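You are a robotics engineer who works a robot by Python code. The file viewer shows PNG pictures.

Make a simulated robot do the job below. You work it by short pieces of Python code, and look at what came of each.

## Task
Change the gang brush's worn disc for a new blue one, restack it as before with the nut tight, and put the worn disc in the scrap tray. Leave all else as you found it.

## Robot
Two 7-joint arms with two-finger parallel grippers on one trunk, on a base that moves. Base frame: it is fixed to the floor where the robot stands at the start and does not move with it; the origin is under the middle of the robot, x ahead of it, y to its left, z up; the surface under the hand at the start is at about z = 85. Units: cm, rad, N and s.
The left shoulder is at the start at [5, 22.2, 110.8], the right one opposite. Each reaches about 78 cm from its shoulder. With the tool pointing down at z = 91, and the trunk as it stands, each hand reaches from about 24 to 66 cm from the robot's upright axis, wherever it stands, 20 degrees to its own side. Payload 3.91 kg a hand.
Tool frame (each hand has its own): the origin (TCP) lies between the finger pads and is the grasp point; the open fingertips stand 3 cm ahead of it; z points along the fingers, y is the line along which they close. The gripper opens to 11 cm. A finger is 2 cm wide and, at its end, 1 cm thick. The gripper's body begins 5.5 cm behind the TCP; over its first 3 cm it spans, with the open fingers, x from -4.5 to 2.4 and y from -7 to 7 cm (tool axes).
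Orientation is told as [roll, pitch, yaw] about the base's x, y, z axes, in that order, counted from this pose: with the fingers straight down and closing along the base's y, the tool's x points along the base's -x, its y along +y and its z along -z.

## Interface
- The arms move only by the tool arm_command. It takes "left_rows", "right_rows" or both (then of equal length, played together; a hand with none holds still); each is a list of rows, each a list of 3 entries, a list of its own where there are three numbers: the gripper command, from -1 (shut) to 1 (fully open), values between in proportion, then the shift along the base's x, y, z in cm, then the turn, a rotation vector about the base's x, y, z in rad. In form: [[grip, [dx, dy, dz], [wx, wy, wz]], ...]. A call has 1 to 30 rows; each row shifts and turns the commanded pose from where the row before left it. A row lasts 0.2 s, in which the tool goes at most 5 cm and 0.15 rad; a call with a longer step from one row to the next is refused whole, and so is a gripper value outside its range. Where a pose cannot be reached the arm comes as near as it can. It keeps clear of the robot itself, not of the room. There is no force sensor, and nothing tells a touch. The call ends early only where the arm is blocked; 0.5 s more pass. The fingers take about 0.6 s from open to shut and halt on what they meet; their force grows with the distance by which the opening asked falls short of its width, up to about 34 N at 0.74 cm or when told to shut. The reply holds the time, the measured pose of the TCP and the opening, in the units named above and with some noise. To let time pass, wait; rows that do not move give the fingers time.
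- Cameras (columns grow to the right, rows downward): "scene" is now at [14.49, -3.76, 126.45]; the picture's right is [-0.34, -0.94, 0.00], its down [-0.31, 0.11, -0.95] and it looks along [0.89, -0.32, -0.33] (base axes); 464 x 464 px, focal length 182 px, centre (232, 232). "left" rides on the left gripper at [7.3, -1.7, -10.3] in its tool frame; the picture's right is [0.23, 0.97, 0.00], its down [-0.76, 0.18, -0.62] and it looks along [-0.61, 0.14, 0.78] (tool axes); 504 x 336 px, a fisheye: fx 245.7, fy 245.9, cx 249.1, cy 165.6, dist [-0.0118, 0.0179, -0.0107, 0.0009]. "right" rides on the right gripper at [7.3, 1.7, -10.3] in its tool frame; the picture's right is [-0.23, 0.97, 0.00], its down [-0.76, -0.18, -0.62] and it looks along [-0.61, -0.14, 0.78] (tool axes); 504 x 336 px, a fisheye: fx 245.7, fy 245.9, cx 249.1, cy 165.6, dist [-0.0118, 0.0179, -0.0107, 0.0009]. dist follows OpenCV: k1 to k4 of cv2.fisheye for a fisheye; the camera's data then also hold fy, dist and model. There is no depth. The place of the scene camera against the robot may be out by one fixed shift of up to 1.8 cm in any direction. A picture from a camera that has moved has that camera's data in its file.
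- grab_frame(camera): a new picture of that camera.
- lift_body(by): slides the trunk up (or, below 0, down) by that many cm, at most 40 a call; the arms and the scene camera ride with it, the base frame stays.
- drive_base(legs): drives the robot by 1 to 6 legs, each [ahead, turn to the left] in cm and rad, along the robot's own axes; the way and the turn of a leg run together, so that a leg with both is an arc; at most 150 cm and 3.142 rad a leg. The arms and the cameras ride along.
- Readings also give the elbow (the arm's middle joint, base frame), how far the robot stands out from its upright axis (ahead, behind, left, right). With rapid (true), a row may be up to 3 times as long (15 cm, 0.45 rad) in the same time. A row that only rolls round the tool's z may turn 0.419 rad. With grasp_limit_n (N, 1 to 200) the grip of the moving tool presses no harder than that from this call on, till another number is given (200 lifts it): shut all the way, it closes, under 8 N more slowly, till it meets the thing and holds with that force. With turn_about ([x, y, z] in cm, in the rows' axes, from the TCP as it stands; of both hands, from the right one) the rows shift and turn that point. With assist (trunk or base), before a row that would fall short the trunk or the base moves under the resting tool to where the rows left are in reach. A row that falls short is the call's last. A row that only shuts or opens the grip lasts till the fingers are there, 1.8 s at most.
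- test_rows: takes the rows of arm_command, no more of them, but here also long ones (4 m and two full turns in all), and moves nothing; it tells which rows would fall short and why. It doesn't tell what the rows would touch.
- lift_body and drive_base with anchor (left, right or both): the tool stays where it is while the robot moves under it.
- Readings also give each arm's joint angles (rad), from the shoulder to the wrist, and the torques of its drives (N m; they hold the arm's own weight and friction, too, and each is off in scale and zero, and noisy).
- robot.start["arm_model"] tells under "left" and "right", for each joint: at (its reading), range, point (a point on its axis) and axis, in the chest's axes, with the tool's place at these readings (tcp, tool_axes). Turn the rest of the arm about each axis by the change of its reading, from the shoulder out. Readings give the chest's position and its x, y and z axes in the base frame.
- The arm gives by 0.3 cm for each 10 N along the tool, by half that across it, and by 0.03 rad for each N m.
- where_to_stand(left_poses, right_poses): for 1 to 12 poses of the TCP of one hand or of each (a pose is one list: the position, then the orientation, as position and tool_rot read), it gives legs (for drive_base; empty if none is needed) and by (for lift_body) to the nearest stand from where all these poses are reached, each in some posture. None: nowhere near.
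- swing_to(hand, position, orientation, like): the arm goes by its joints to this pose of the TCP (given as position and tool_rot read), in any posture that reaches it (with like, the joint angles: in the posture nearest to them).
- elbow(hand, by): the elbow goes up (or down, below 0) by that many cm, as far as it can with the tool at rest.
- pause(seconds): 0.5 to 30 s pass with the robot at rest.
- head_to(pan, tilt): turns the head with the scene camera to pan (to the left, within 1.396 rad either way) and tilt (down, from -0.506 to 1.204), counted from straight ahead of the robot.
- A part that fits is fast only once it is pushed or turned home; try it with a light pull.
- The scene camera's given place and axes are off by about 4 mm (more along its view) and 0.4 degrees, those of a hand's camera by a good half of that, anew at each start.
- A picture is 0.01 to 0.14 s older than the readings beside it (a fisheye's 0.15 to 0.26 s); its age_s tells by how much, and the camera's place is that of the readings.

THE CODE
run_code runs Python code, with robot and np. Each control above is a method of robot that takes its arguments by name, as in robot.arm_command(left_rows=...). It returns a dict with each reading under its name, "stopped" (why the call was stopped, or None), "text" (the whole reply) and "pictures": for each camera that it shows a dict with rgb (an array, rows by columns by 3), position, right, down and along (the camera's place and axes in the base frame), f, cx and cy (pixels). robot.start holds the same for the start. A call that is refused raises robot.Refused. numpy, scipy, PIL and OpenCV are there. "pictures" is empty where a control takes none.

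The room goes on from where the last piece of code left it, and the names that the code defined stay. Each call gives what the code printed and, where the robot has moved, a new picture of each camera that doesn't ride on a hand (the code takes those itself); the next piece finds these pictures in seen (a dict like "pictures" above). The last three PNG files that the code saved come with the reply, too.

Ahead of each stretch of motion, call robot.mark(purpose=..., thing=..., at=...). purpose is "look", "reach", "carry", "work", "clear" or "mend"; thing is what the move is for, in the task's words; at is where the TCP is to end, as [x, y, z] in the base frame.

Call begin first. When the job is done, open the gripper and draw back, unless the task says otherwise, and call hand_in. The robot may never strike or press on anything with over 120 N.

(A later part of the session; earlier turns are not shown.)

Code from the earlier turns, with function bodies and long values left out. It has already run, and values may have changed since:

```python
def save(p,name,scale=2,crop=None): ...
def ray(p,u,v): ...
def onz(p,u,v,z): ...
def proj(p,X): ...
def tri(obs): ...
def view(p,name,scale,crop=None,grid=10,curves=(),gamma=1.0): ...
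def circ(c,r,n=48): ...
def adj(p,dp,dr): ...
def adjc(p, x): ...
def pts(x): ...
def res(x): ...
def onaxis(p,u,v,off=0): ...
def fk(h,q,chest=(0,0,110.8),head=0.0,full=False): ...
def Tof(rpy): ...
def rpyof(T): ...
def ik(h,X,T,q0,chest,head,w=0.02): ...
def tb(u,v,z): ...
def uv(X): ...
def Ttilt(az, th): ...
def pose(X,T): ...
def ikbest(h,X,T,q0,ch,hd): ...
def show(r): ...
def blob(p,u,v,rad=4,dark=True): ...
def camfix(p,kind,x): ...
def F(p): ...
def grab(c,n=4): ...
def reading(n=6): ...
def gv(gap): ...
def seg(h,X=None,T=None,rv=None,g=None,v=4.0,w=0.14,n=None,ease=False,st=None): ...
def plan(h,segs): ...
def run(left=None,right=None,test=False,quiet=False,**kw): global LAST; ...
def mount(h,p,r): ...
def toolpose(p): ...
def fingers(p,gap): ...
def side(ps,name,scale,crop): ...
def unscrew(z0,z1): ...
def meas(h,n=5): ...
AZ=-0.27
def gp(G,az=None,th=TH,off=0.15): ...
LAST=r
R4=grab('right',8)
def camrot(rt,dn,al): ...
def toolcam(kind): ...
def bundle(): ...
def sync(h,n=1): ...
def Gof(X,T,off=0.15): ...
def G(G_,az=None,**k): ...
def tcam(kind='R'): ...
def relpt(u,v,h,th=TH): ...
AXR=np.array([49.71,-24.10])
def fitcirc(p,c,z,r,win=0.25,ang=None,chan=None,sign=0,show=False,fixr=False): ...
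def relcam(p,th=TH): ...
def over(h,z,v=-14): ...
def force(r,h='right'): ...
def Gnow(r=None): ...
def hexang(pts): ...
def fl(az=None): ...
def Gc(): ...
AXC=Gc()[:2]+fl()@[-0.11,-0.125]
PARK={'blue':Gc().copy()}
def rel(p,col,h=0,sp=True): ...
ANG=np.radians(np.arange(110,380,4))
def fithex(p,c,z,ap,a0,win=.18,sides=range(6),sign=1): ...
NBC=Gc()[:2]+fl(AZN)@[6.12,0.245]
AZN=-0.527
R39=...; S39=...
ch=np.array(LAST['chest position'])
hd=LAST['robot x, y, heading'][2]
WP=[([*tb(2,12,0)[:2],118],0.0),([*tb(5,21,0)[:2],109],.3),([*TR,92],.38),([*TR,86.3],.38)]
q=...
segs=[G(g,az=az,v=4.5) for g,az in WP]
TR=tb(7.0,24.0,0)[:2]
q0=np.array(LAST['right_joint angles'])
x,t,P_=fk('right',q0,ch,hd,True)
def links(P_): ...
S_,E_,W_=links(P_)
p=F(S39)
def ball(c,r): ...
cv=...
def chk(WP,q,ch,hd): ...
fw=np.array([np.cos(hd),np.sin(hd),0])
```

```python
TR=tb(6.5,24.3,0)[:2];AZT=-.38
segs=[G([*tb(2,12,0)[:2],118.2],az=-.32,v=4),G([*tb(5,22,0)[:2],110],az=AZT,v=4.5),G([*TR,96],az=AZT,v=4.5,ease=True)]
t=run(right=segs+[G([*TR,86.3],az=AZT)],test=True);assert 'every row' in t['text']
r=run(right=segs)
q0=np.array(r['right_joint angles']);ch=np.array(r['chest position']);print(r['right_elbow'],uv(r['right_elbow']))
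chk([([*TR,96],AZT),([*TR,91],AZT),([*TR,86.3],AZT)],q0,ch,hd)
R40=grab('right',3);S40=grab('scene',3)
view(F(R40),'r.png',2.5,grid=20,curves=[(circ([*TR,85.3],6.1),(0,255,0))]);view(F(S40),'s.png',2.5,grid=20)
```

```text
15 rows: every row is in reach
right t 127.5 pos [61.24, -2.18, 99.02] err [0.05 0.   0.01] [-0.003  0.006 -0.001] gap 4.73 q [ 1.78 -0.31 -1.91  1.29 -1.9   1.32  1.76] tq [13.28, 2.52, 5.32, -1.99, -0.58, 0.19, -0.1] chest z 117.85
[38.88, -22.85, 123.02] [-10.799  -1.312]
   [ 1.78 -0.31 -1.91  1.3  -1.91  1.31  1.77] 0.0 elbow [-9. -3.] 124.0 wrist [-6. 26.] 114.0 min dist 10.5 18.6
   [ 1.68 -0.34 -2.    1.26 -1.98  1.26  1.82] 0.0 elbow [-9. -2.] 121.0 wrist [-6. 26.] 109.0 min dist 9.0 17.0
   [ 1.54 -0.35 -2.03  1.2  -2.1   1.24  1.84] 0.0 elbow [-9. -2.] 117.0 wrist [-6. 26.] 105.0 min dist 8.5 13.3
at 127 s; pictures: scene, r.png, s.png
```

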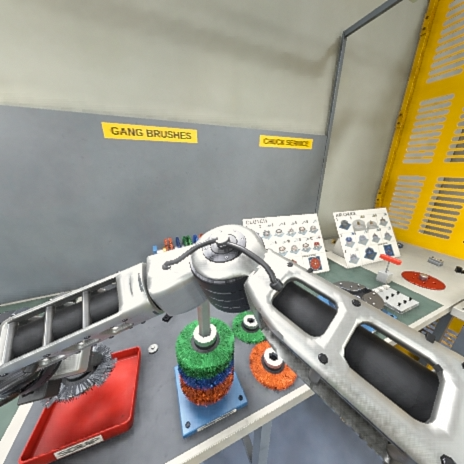

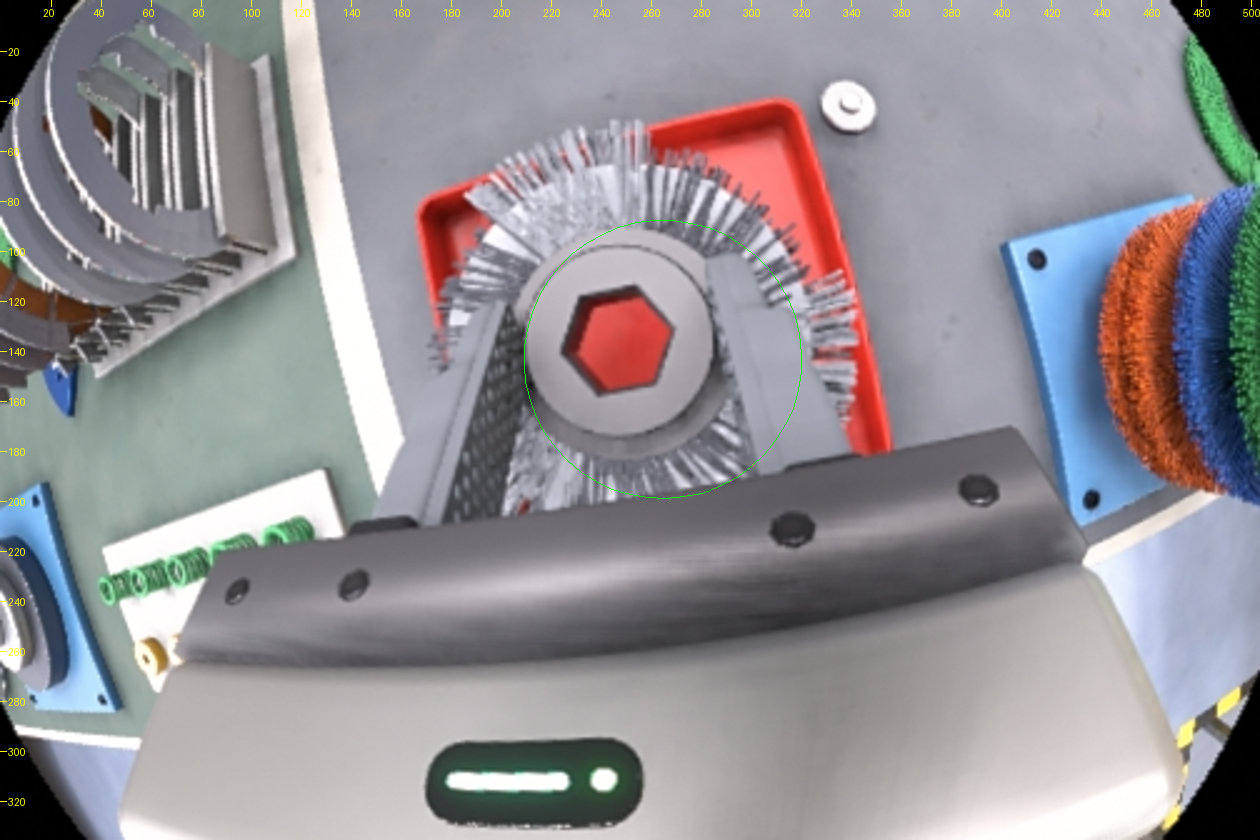

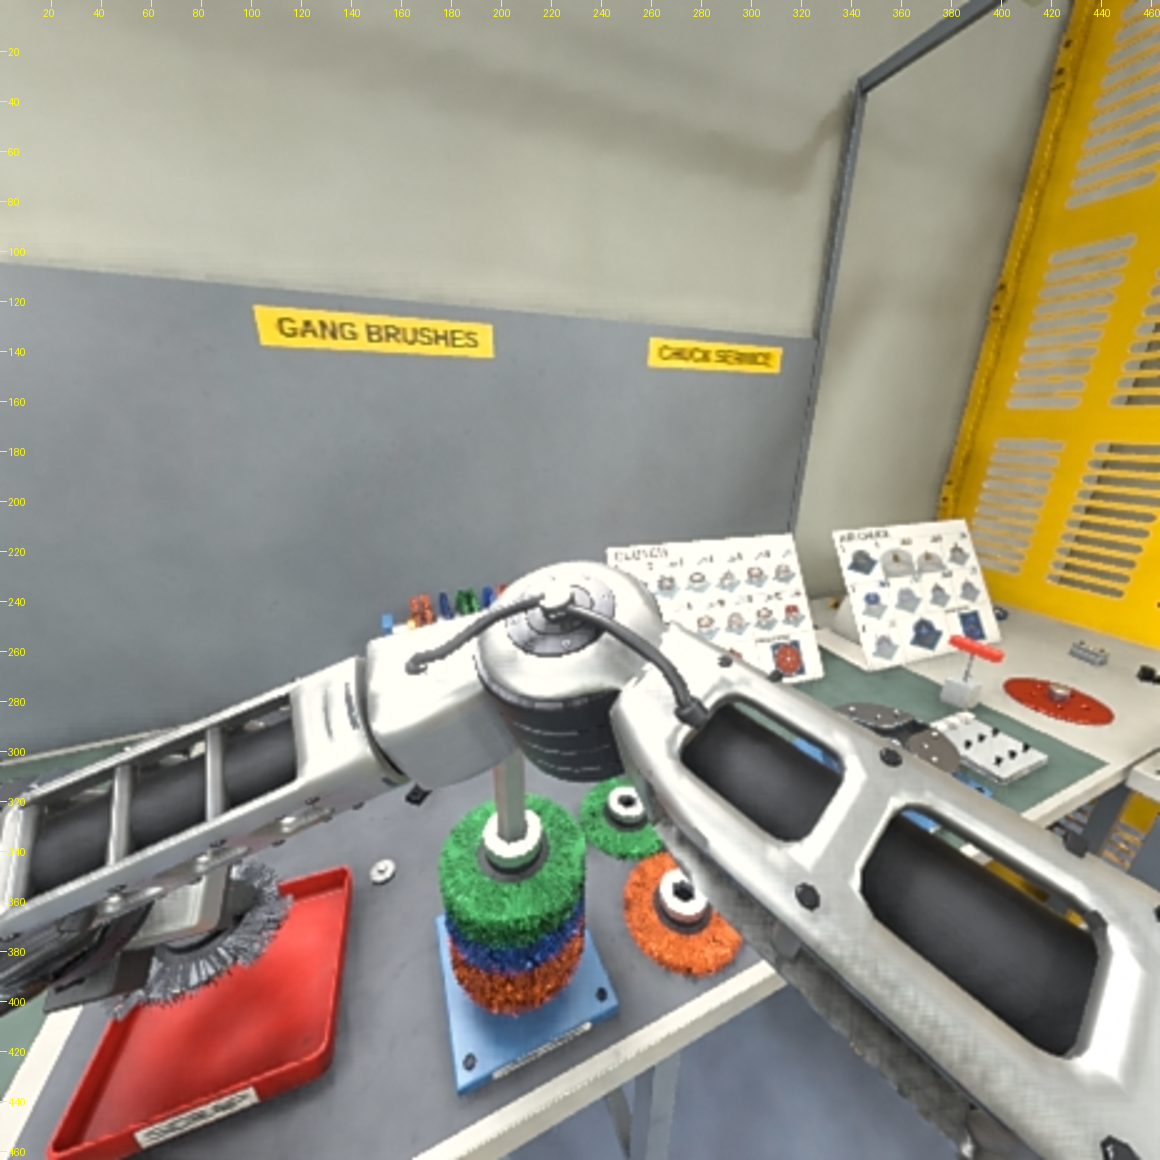

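```python
TR=tb(6.9,24.1,0)[:2]
r=run(right=[G([*TR,88],az=AZT,v=3),G([*TR,86.25],az=AZT,v=.8)])
R41=grab('right',3);print('G',Gnow(),fitcirc(relcam(R41),[0,0],.62,2.36,win=.25),r['right_elbow'])
if not r['stopped']:
    robot.mark(purpose='clear',thing='worn disc',at=list(map(float,gp([*TR,96],AZT)[0])))
    r=run(right=[dict(g=gv(5.9),n=1)])
    R42=grab('right',3);print('G',Gnow(),fitcirc(relcam(R42),[0,0],.62,2.36,win=.25))
    view(relcam(R42),'r.png',2.5,grid=20)
```

```text
right t 129.1 pos [61.66, -2.35, 89.3] err [0.13 0.13 0.04] [-0.003  0.002 -0.003] gap 4.73 q [ 1.5  -0.34 -1.98  1.18 -2.14  1.26  1.8 ] tq [12.98, -0.75, 4.59, -1.0, -0.57, 0.11, -0.08] chest z 117.89
G [62.639 -2.689 86.22 ] (array([-0.018,  0.009]), 2.354, 0.013, 72) [39.12, -22.39, 115.19]
right t 129.6 pos [61.69, -2.36, 89.3] err [0.16 0.12 0.04] [-0.003  0.002 -0.003] gap 5.93 q [ 1.5  -0.34 -1.98  1.17 -2.14  1.26  1.8 ] tq [11.99, -0.98, 4.92, -1.0, -0.47, 0.13, -0.13] chest z 117.89
G [62.668 -2.695 86.215] (array([-0.054, -0.002]), 2.342, 0.007, 72)
at 130 s; pictures: scene, r.png
```

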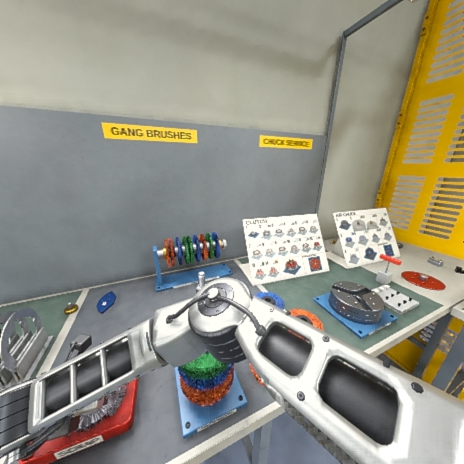

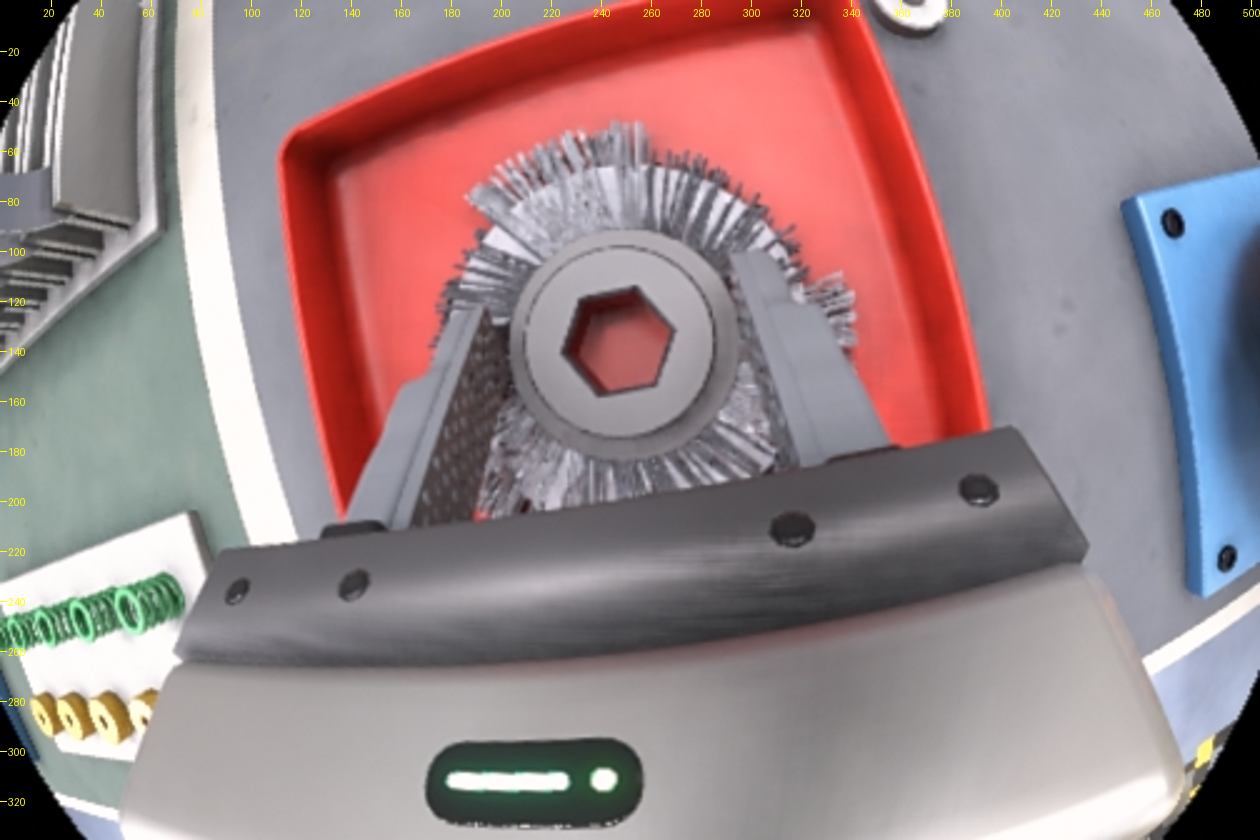

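```python
robot.mark(purpose='reach',thing='new blue disc with the spacer',at=list(map(float,gp([*NBC,87.45],AZN)[0])))
segs=[G([*TR,95],az=AZT,v=4.4),G([*tb(5,22,0)[:2],110],az=AZT,v=4.8),G([*tb(3.5,12,0)[:2],118.6],az=AZT,v=4.8),G([*tb(5,-3,0)[:2],118.6],az=-.4,v=4.8),G([*tb(16,-13,0)[:2],107],az=-.47,v=4.8),G([*NBC,92],az=AZN,v=4.8),G([*NBC,89.6],az=AZN,v=1.6,ease=True)]
t=run(right=segs,test=True);assert 'every row' in t['text']
r=run(right=segs)
R43=grab('right',3);print('G',Gnow());a,b=rel(R43,'blue',87.46-89.6);q=relcam(R43);print(fithex(q,b[0],87.46-89.6+1.87,1.25,np.radians(-29)))
view(q,'r.png',7,(175,70,325,200),curves=[(circ([0,0,87.46-89.6+1.87],2.39),(255,0,0))],gamma=.8)
```

```text
25 rows: every row is in reach
right t 135.0 pos [72.88, -48.36, 92.76] err [-0.04  0.14  0.15] [-0.002  0.002  0.001] gap 5.93 q [ 1.41  0.28 -1.61  0.56 -1.96  0.86  0.66] tq [17.16, 0.57, 3.0, -0.4, -0.26, -0.52, -0.07] chest z 118.02
G [ 73.858 -48.911  89.741]
blue plate (array([ 0.151, -0.135]), 3.064, 0.01, 69) top (array([ 0.165, -0.086]), 2.404, 0.011, 72)
(array([ 0.142, -0.1  ]), 1.225, -30.99, 0.021, 90)
at 135 s; pictures: scene, r.png
```

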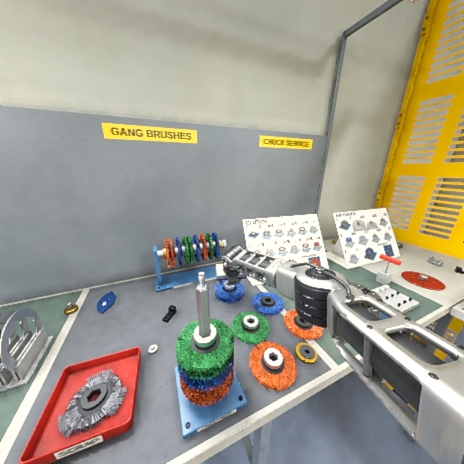

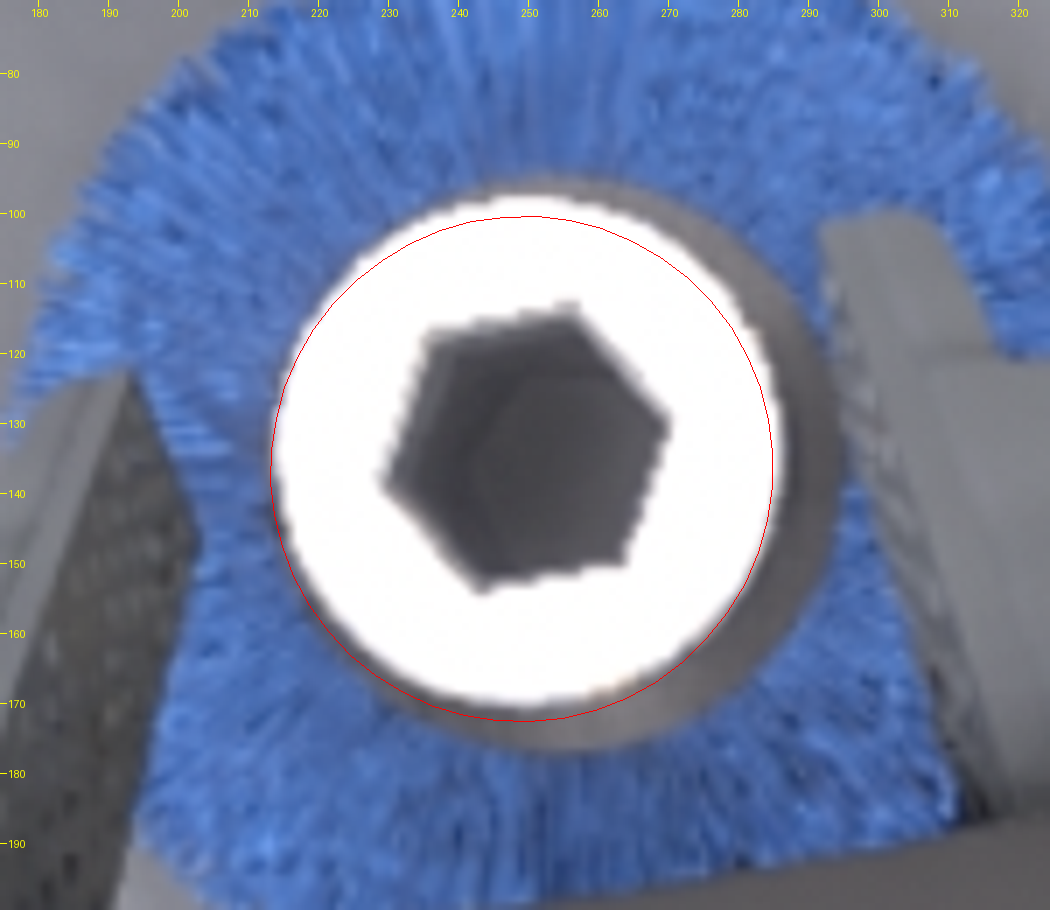

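```python
A6=Gc()[:2]+fl(AZN)@[0.11,-0.08]
r=run(right=[G([*A6,87.45],az=AZN,v=1.0,ease=True)])
R44=grab('right',3);print('G',Gnow());a,b=rel(R44,'blue',0)
if np.abs(b[0]).max()<0.15 and a[1]>3.04:
    r=run(right=[dict(g=-1,n=1)])
    R45=grab('right',3);print('G',Gnow());a,b=rel(R45,'blue');q=relcam(R45);print(fithex(q,b[0],1.87,1.25,np.radians(-29)))
    view(q,'r.png',7,(175,70,325,200),gamma=.7)
```

```text
right t 136.2 pos [73.04, -48.5, 90.82] err [0.06 0.12 0.36] [-0.002 -0.001 -0.   ] gap 5.93 q [ 1.37  0.23 -1.6   0.45 -1.94  0.81  0.61] tq [16.21, 0.8, 2.31, -0.21, -0.25, -0.21, -0.08] chest z 118.02
G [ 74.048 -48.96   87.696]
blue plate (array([ 0.006, -0.093]), 3.071, 0.011, 67) top (array([ 0.018, -0.036]), 2.407, 0.008, 72)
right t 137.2 pos [73.08, -48.6, 90.73] err [0.1  0.02 0.27] [-0.003 -0.003  0.001] gap 4.73 q [ 1.37  0.24 -1.6   0.46 -1.94  0.81  0.61] tq [15.56, 0.25, 2.35, 0.03, -0.11, -0.24, -0.08] chest z 118.02
G [ 74.041 -49.103  87.698]
blue plate (array([ 0.002, -0.023]), 3.068, 0.007, 48) top (array([0.017, 0.011]), 2.399, 0.014, 72)
(array([0.021, 0.007]), 1.259, -29.01, 0.012, 90)
at 137 s; pictures: scene, r.png
```

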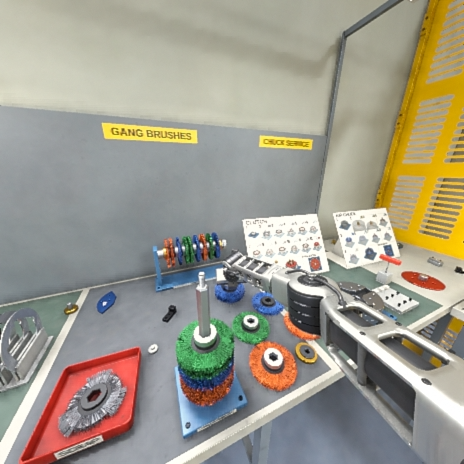

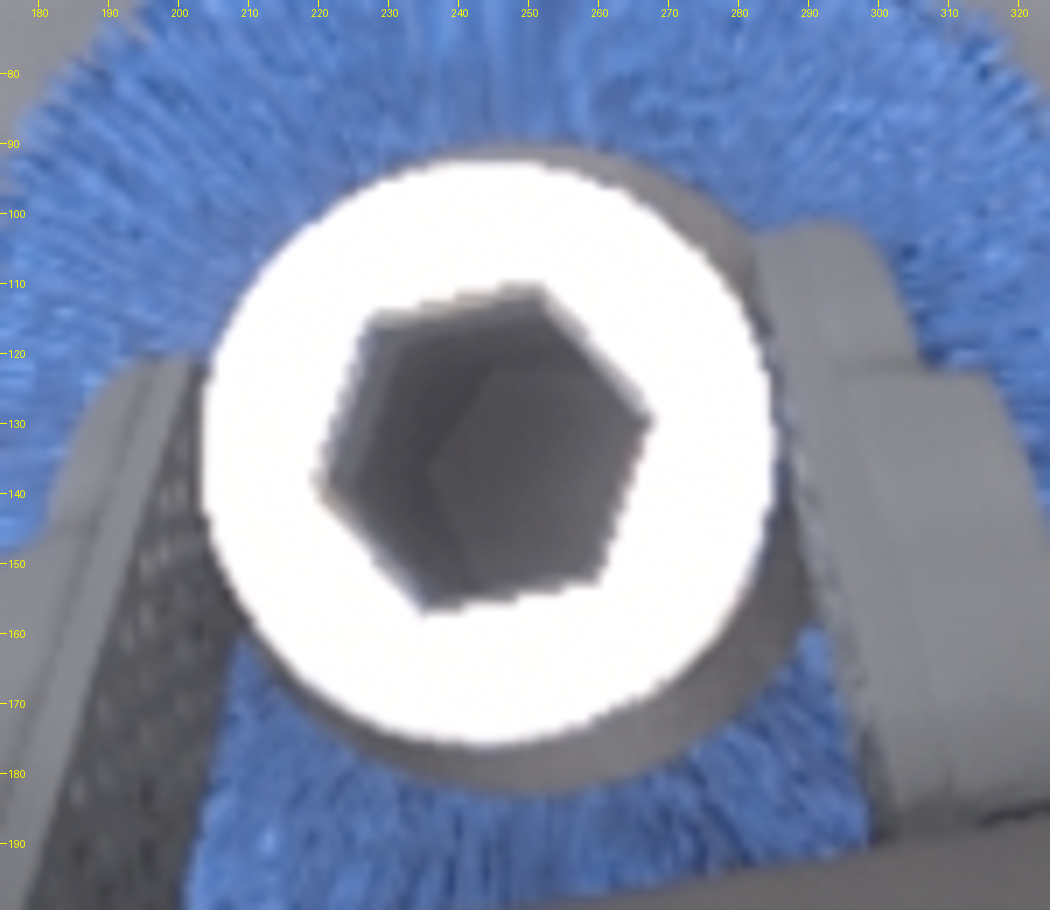

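```python
robot.mark(purpose='carry',thing='new blue disc with the spacer, onto the shaft',at=list(map(float,gp([*AXC,102.8])[0])))
AZI=AZ-np.radians(0.6)
AXI=AXC+[.04,.05]
segs=[G([*A6,88.4],az=AZN,v=1.0),G([*tb(28,-17.3,0)[:2],92],az=AZN,v=3.5),G([*tb(16,-14,0)[:2],108],az=-.42,v=4.6),G([*tb(8,-7.5,0)[:2],118.8],az=-.32,v=4.6),G([*tb(1,-1,0)[:2],119],az=AZI,v=3.5),G([*AXI,118.6],az=AZI,n=2),G([*AXI,114.6],az=AZI,v=1.4,ease=True)]
t=run(right=segs,test=True);assert 'every row' in t['text']
r=run(right=segs)
R46=grab('right',3);print('G',Gnow());a,b=rel(R46,'blue');q=relcam(R46);print(fithex(q,b[0],1.87,1.25,np.radians(-29)))
st=fitcirc(q,[0,0],115.95-114.6,.53,win=.3);print('stud',st)
view(q,'r.png',11,(200,90,295,180),curves=[(circ([*st[0],1.35],st[1]),(255,0,0))],gamma=.7,grid=5)
```

```text
21 rows: every row is in reach
right t 142.0 pos [48.7, -23.82, 117.66] err [0.16 0.01 0.05] [-0.     0.002 -0.002] gap 4.73 q [ 2.02  0.62 -1.47  2.11 -1.7   1.62  1.44] tq [10.9, -0.99, 5.76, -2.69, -0.63, -0.03, -0.13] chest z 117.69
G [ 49.736 -24.034 114.731]
blue plate (array([ 0.003, -0.025]), 3.071, 0.007, 49) top (array([0.025, 0.011]), 2.402, 0.012, 71)
(array([0.031, 0.013]), 1.253, -29.77, 0.016, 90)
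stud (array([ 0.06 , -0.068]), 0.538, 0.012, 72)
at 142 s; pictures: scene, r.png
```

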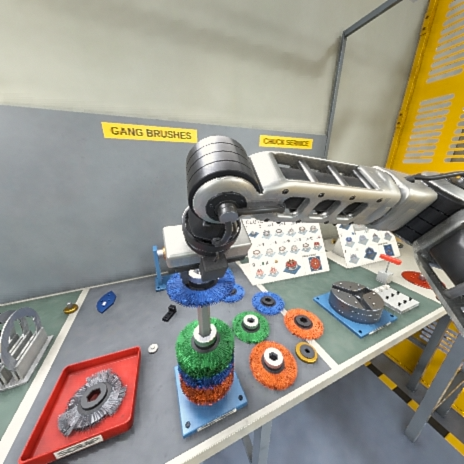

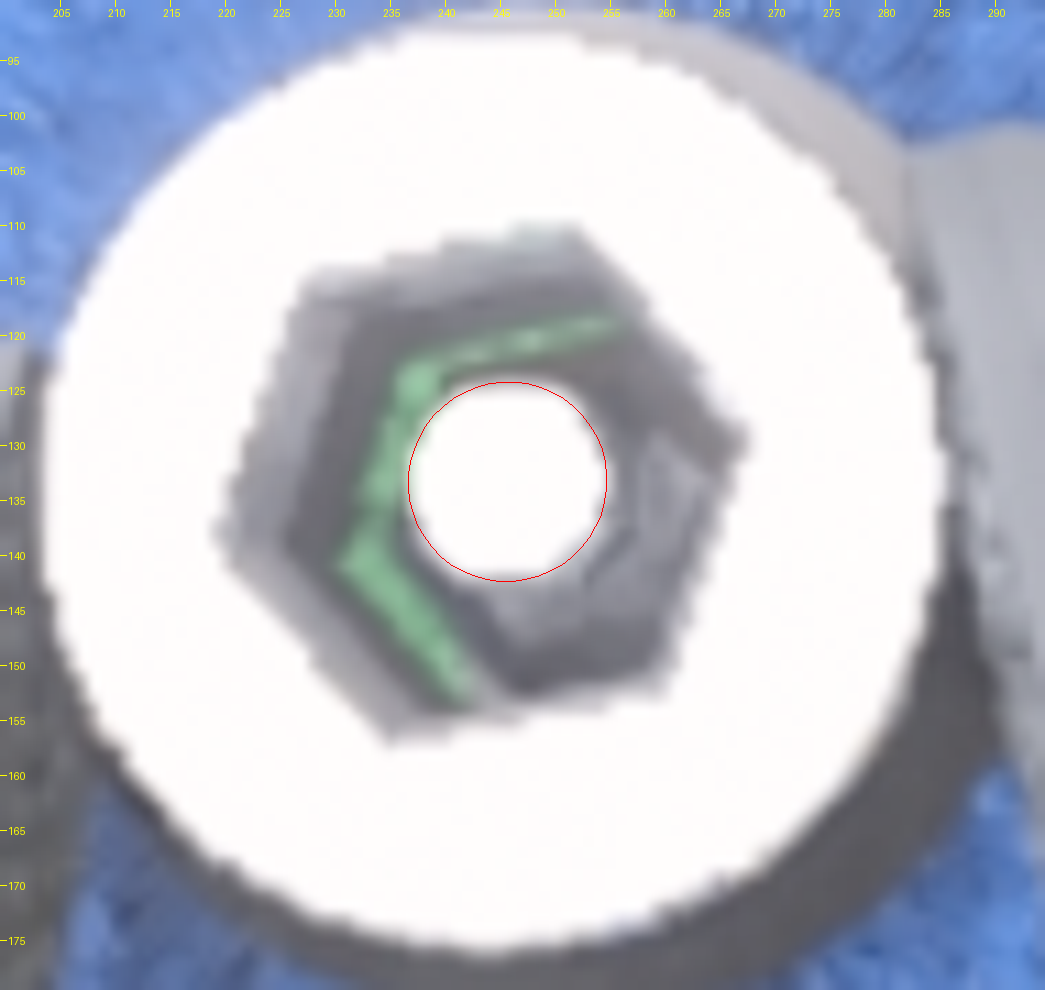

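```python
AXI=Gc()[:2]+fl()@[0.04,-0.04]
r=run(right=[G([*AXI,111.0],v=.5)])
R47=grab('right',3);g=Gnow();print('G',g);a,b=rel(R47,'blue');q=relcam(R47)
st=fitcirc(q,[0,0],115.95-111.0,.53,win=.2);print('stud',st)
view(q,'r.png',7,(175,70,325,200),curves=[(circ([*st[0],4.95],st[1]),(255,0,0))],gamma=1)
```

```text
right t 143.8 pos [48.73, -23.82, 114.12] err [0.16 0.07 0.11] [-0.003  0.001 -0.005] gap 4.73 q [ 1.96  0.64 -1.52  2.17 -1.79  1.58  1.49] tq [10.6, -0.26, 5.35, -1.75, -0.75, -0.28, -0.05] chest z 117.69
G [ 49.727 -24.112 111.148]
blue plate (array([ 0.006, -0.022]), 3.072, 0.009, 49) top (array([0.022, 0.01 ]), 2.403, 0.013, 71)
stud (array([ 0.003, -0.089]), 0.52, 0.011, 72)
at 144 s; pictures: scene, r.png
```

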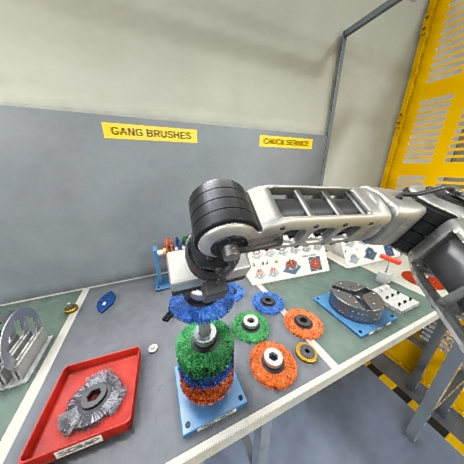

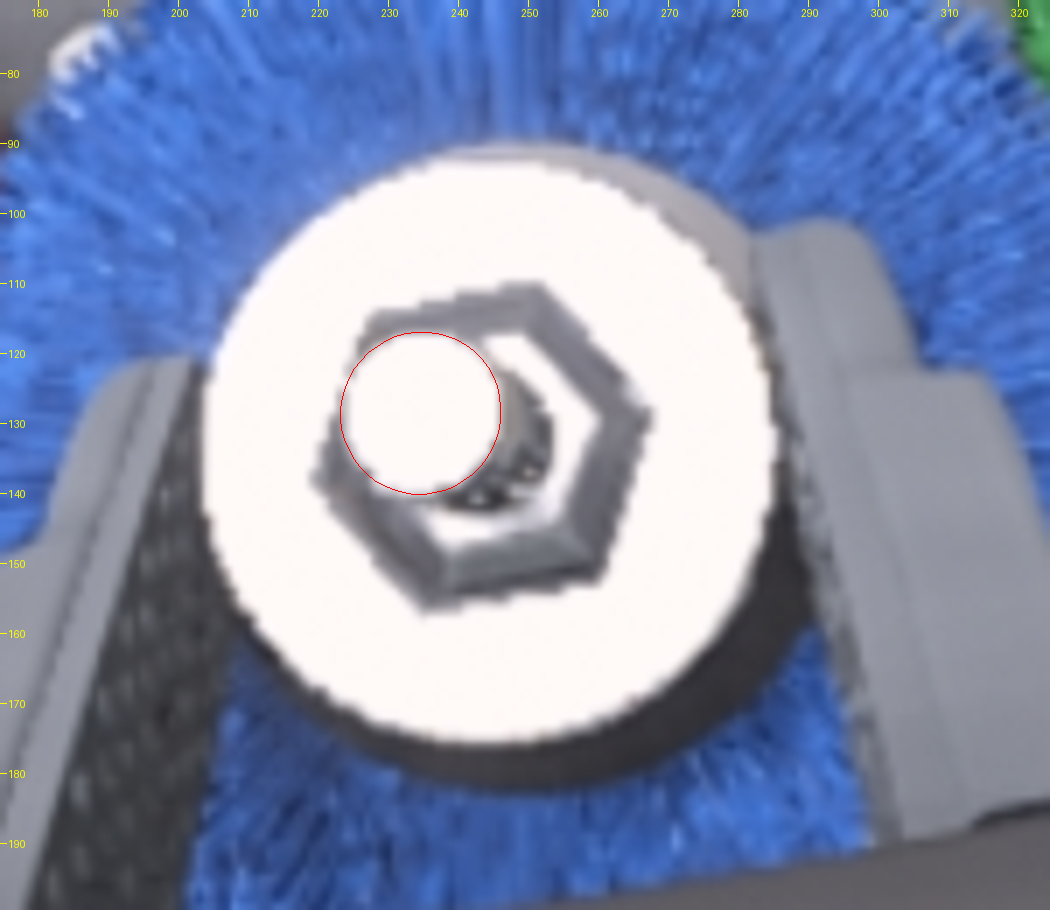

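```python
r=run(right=[G([*(AXI+[0,-.02]),103.6],v=1.3),G([*(AXI+[0,-.02]),102.78],v=.45)])
R48=grab('right',3);g=Gnow();print('G',g);q=relcam(R48)
AN3=np.radians(np.r_[175:345:3])
def plate(p,col,h=0): return fitcirc(relcam(p),[0,0],h,3.06,win=.25,chan={'blue':[-1,0,1],'green':[-1,1,0],'orange':[1,0,-1]}[col],sign=1,ang=AN3)
print(plate(R48,'blue'),fitcirc(q,[0,0],1.85,2.39,win=.2,ang=ANG))
if g[2]<103.15 and not r['stopped']:
    robot.mark(purpose='clear',thing='new blue disc',at=list(map(float,gp([*AXC,118])[0])))
    r=run(right=[dict(g=gv(5.9),n=1)])
    R49=grab('right',3);q=relcam(R49);print('G',Gnow(),plate(R49,'blue'),fitcirc(q,[0,0],1.85,2.39,win=.2,ang=ANG))
view(q,'r.png',5,(135,40,355,220),curves=[(circ([0,0,0],3.06),(0,255,0))],gamma=1)
```

```text
right t 145.7 pos [48.72, -23.94, 106.09] err [ 0.15 -0.03  0.3 ] [-0.002 -0.001 -0.003] gap 4.73 q [ 1.8   0.64 -1.67  2.26 -2.03  1.49  1.6 ] tq [9.95, -0.43, 5.21, -0.92, -0.51, -0.02, -0.01] chest z 117.71
G [ 49.751 -24.105 102.95 ]
(array([ 0.006, -0.015]), 3.074, 0.005, 35) (array([0.016, 0.02 ]), 2.401, 0.009, 65)
right t 146.2 pos [48.72, -23.93, 106.07] err [ 0.15 -0.02  0.28] [-0.002 -0.006 -0.002] gap 5.94 q [ 1.8   0.64 -1.67  2.26 -2.04  1.49  1.61] tq [10.13, -0.62, 4.82, -1.09, -0.14, 0.07, -0.07] chest z 117.71
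G [ 49.802 -24.132 103.034] (array([-0.01 , -0.034]), 3.075, 0.007, 48) (array([ 0.009, -0.013]), 2.412, 0.012, 64)
at 146 s; pictures: scene, r.png
```

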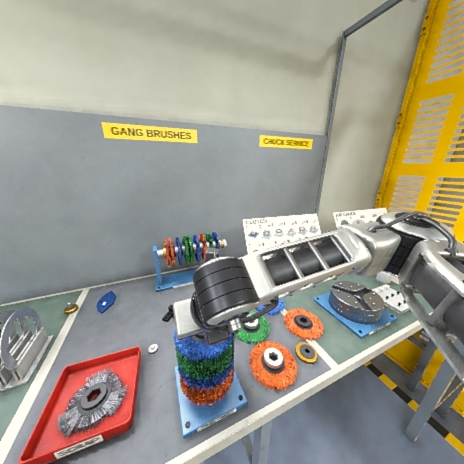

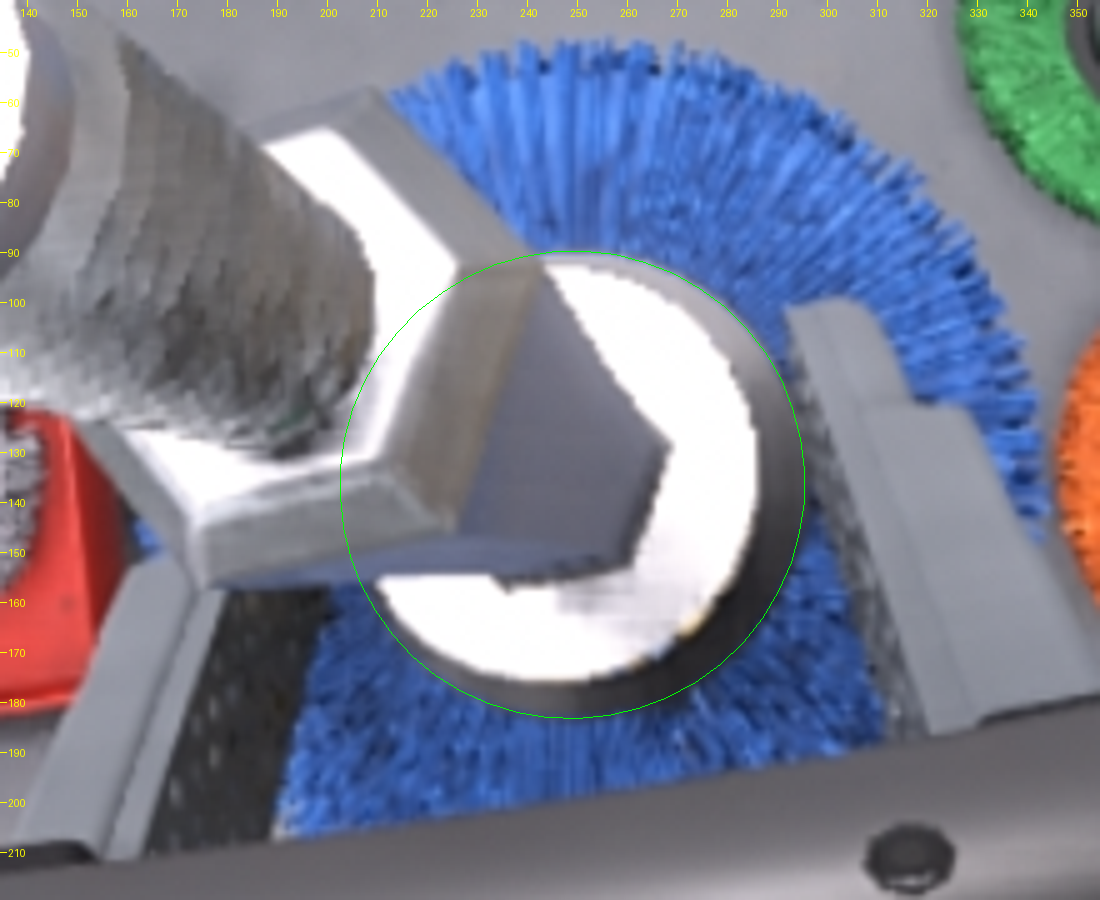

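```python
def fetch(col,via,sp=True):
    P=PARK[col][:2];zp=85.82;zs=88.2 if sp else 87.3
    robot.mark(purpose='reach',thing=col+' disc'+(' with its spacer' if sp else ''),at=list(map(float,gp([*P,zp])[0])))
    g0=Gc()
    segs=[G([*g0[:2],g0[2]+2.2],v=1.2),G([*g0[:2],117.8],v=3.5)]+[G([*tb(u,v,0)[:2],z],v=4.8) for u,v,z in via]+[G([*P,91.5],v=4.8),G([*P,zs],v=2,ease=True)]
    t=run(right=segs,test=True);assert 'every row' in t['text']
    r=run(right=segs);assert not r['stopped']
    p=grab('right',3);print('G',Gnow());a,b=rel(p,col,zp-zs,sp)
    assert np.abs(a[0]).max()<.5
    A=Gc()[:2]+fl()@((a[0]+[0,.02])*.85)
    hh=(15.6+zs-zp)*(3.066/a[1]-1);print('plate lower than thought by',hh)
    r=run(right=[G([*A,zp-np.clip(hh,-.1,.1)*.5-.03],v=1.0,ease=True)])
    p=grab('right',3);print('G',Gnow());a,b=rel(p,col,0,sp)
    ok=np.abs(a[0]+[0,.02]).max()<0.17 and a[1]>3.04
    if ok:
        r=run(right=[dict(g=-1,n=1)]);p=grab('right',3);print('G',Gnow());a,b=rel(p,col,0,sp)
        print(fithex(relcam(p),b[0],1.87 if sp else .65,1.26,np.radians(-29)))
    view(relcam(p),'r.png',7,(175,70,325,200),gamma=.8)
    return ok,A
ok,A=fetch('orange',[(-.5,-9,117.3),(-1.5,-16.5,108)])
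```

```text
18 rows: every row is in reach
right t 150.1 pos [42.57, -39.78, 91.37] err [0.13 0.26 0.16] [-0.002 -0.003 -0.002] gap 5.94 q [ 1.36  1.28 -1.81  2.3  -2.55  1.03  1.29] tq [6.8, 2.1, 5.37, 1.49, -0.51, -0.25, -0.04] chest z 118.02
G [ 43.718 -40.118  88.344]
orange plate (array([ 0.043, -0.246]), 2.994, 0.006, 69) top (array([ 0.042, -0.229]), 2.34, 0.014, 72)
plate lower than thought by 0.4323847695390747
right t 151.2 pos [42.59, -40.03, 88.9] err [0.17 0.2  0.15] [-0.002 -0.003 -0.002] gap 5.94 q [ 1.29  1.25 -1.82  2.26 -2.64  0.99  1.33] tq [7.4, 1.69, 4.77, 1.91, -0.5, -0.22, -0.08] chest z 118.02
G [ 43.636 -40.276  85.9  ]
orange plate (array([ 0.036, -0.115]), 3.019, 0.01, 67) top (array([ 0.052, -0.091]), 2.362, 0.01, 72)
at 151 s; pictures: scene, r.png
```

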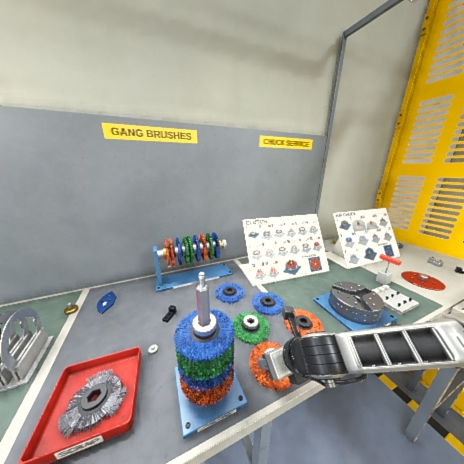

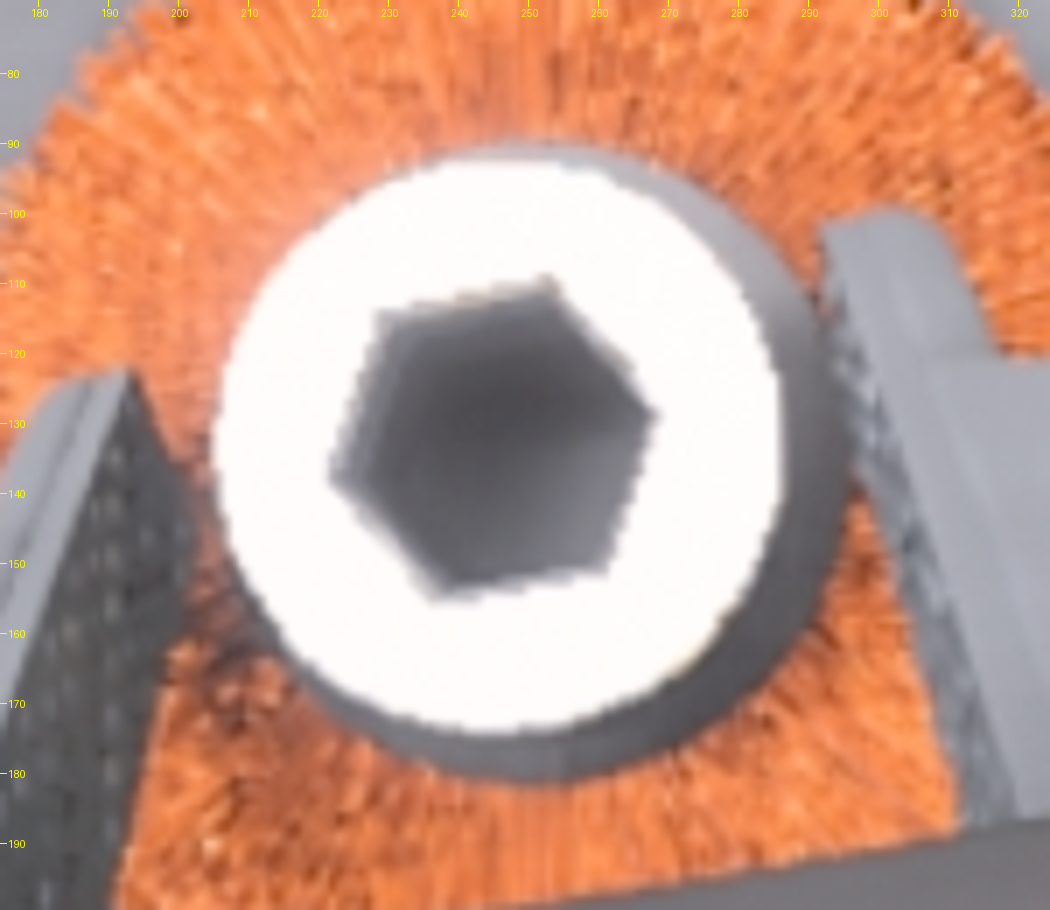

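```python
A=Gc()[:2]+fl()@[0.02,-0.06];z=Gc()[2]-0.25
r=run(right=[G([*A,z],n=1),dict(g=-1,n=1)])
p=grab('right',3);print('G',Gnow());a,b=rel(p,'orange');hx=fithex(relcam(p),b[0],1.87,1.26,np.radians(-29));print(hx)
def bring(col,via,zseat,hx,sp=True):
    robot.mark(purpose='carry',thing=col+' disc'+(' with its spacer' if sp else '')+', onto the shaft',at=list(map(float,gp([*AXC,zseat])[0])))
    az=AZ+np.radians(-29.6-hx[2]);g0=Gc();A=AXI-fl()@(hx[0]-[.03,.01])
    segs=[G([*g0[:2],g0[2]+1.2],v=1.2)]+[G([*tb(u,v,0)[:2],z],v=4.6) for u,v,z in via]+[G([*(A+(tb(*via[-1][:2],0)[:2]-A)*.15),119],az=az,v=3.7),G([*A,118.6],az=az,n=2),G([*A,114.6],az=az,v=1.4,ease=True)]
    t=run(right=segs,test=True);assert 'every row' in t['text']
    r=run(right=segs);assert not r['stopped']
    p=grab('right',3);print('G',Gnow());a,b=rel(p,col,0,sp);q=relcam(p);h2=fithex(q,b[0],1.87 if sp else .65,1.25,np.radians(-29));print(h2)
    st=fitcirc(q,[0,0],115.95-114.6,.53,win=.35);st=fitcirc(q,st[0],115.95-114.6,.53,win=.2);print('stud',st)
    view(q,'r.png',11,(200,90,295,180),curves=[(circ([*st[0],1.35],st[1]),(255,0,0))],gamma=.7,grid=5)
    return az,st[0]-(b[0]+a[0])/2
if 4.55<r['right_finger_gap']<4.9 and a[1]>3.045:
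    az,d=bring('orange',[(-1.8,-16.8,106),(-1,-12.5,118.8)],105.8,hx);print(az,d)
```

```text
right t 152.3 pos [42.64, -40.06, 88.85] err [0.21 0.24 0.35] [-0.001 -0.009 -0.   ] gap 4.74 q [ 1.34  1.25 -1.88  2.25 -2.65  0.97  1.35] tq [5.16, 1.67, 2.61, 1.15, 0.15, 0.14, -0.05] chest z 117.99
G [ 43.703 -40.281  85.865]
orange plate (array([ 0.025, -0.017]), 3.073, 0.009, 48) top (array([0.049, 0.015]), 2.41, 0.013, 72)
(array([ 0.075, -0.021]), 1.223, -30.53, 0.025, 90)
18 rows: every row is in reach
right t 156.2 pos [48.62, -23.69, 117.9] err [0.09 0.18 0.29] [-0.005 -0.003 -0.001] gap 4.74 q [ 2.03  0.63 -1.48  2.12 -1.7   1.6   1.42] tq [10.32, -0.91, 5.22, -2.76, -0.78, -0.18, -0.05] chest z 117.81
G [ 49.679 -23.905 114.814]
orange plate (array([ 0.032, -0.021]), 3.073, 0.008, 50) top (array([0.064, 0.013]), 2.408, 0.013, 72)
(array([0.077, 0.022]), 1.242, -29.89, 0.016, 90)
stud (array([ 0.019, -0.195]), 0.531, 0.01, 72)
-0.25376843795645276 [-0.029 -0.191]
at 156 s; pictures: scene, r.png
```

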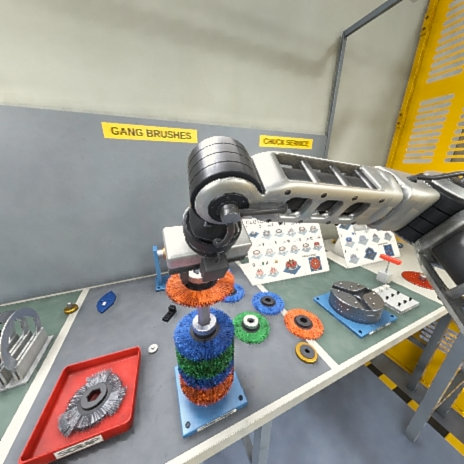

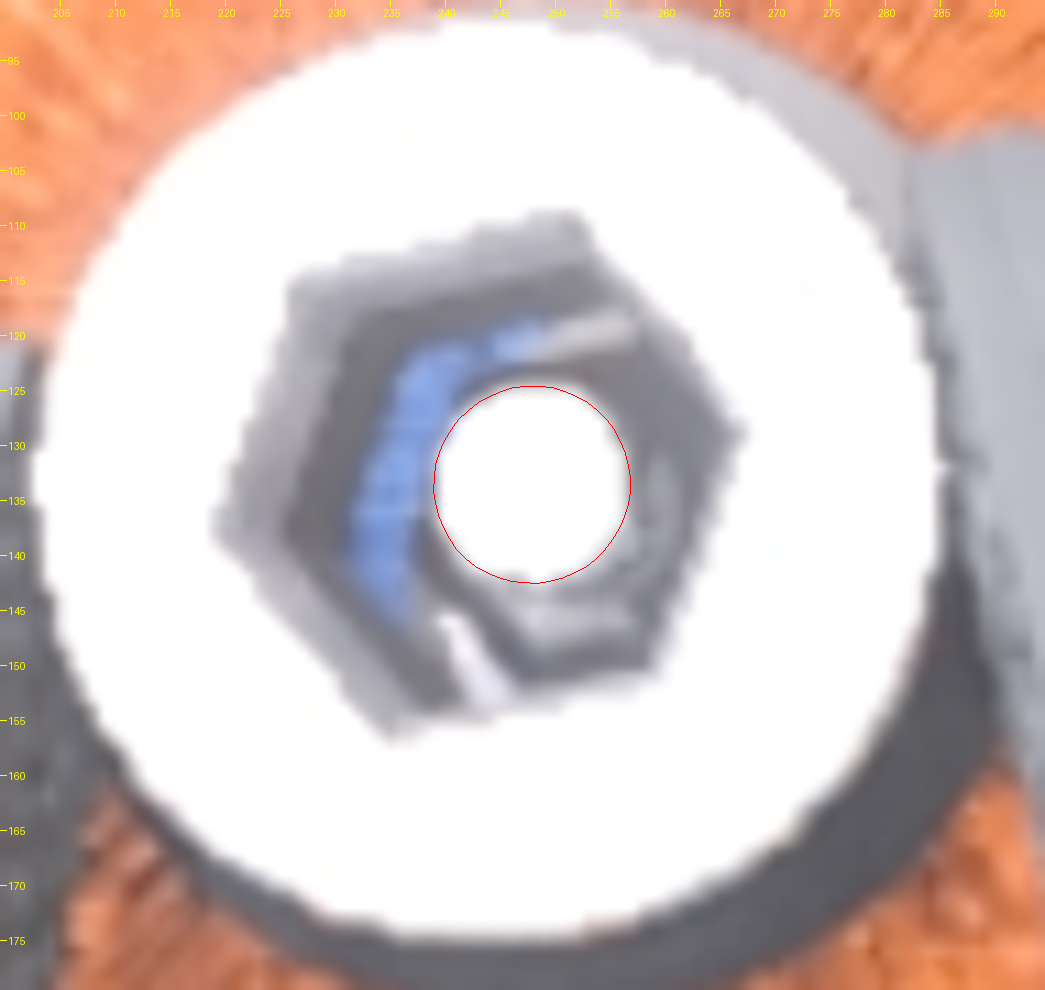

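```python
def seat(col,az,d,zseat,sp=True):
    global AXI
    A=Gc()[:2]+fl()@(np.array(d)*.9)
    r=run(right=[G([*A,114.4],az=az,n=1),G([*A,max(111.2,zseat+.6)],az=az,v=.5)]);g=Gnow();print('G',g)
    p=grab('right',3);a,b=rel(p,col,0,sp)
    view(relcam(p),'r.png',7,(175,70,325,200))
    assert g[2]-Gc()[2]<.42 and not r['stopped'] and a[1]<3.1
    segs=([G([*A,zseat+.8],az=az,v=1.3)] if zseat<110 else [])+[G([*A,zseat],az=az,v=.45)]
    r=run(right=segs);g=Gnow();print('G',g);p=grab('right',3);print(plate(p,col))
    assert g[2]-Gc()[2]<.5 and not r['stopped']
    robot.mark(purpose='clear',thing=col+' disc',at=list(map(float,gp([*AXC,118])[0])))
    r=run(right=[dict(g=gv(5.9),n=1)]);p=grab('right',3);print('G',Gnow(),plate(p,col))
    view(relcam(p),'r2.png',5,(135,40,355,220),curves=[(circ([0,0,0],3.06),(0,255,0))])
    AXI=(AXI+A)/2
seat('orange',-.264,d,105.76)
```

```text
right t 158.1 pos [48.59, -23.91, 114.29] err [0.13 0.11 0.08] [-0.002 -0.002  0.   ] gap 4.74 q [ 1.96  0.65 -1.52  2.18 -1.79  1.57  1.48] tq [10.66, 0.5, 5.08, -2.24, -0.47, 0.42, -0.13] chest z 117.81
G [ 49.694 -24.172 111.258]
orange plate (array([ 0.033, -0.019]), 3.075, 0.012, 50) top (array([0.063, 0.011]), 2.408, 0.014, 72)
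right t 159.6 pos [48.57, -23.87, 109.01] err [0.11 0.15 0.24] [-0.004 -0.006 -0.   ] gap 4.74 q [ 1.88  0.65 -1.62  2.25 -1.94  1.51  1.56] tq [9.14, 0.09, 4.64, -0.38, 0.05, 0.15, -0.08] chest z 117.74
G [ 49.562 -24.1   105.962]
(array([ 0.037, -0.007]), 3.081, 0.013, 35)
right t 160.2 pos [48.39, -23.83, 109.06] err [-0.07  0.19  0.29] [ 0.002 -0.003  0.001] gap 5.96 q [ 1.87  0.65 -1.62  2.24 -1.93  1.51  1.56] tq [9.83, -0.93, 4.51, -1.2, -0.02, 0.06, -0.07] chest z 117.74
G [ 49.511 -24.074 105.948] (array([ 0.152, -0.04 ]), 3.08, 0.008, 50)
at 160 s; pictures: scene, r.png, r2.png
```

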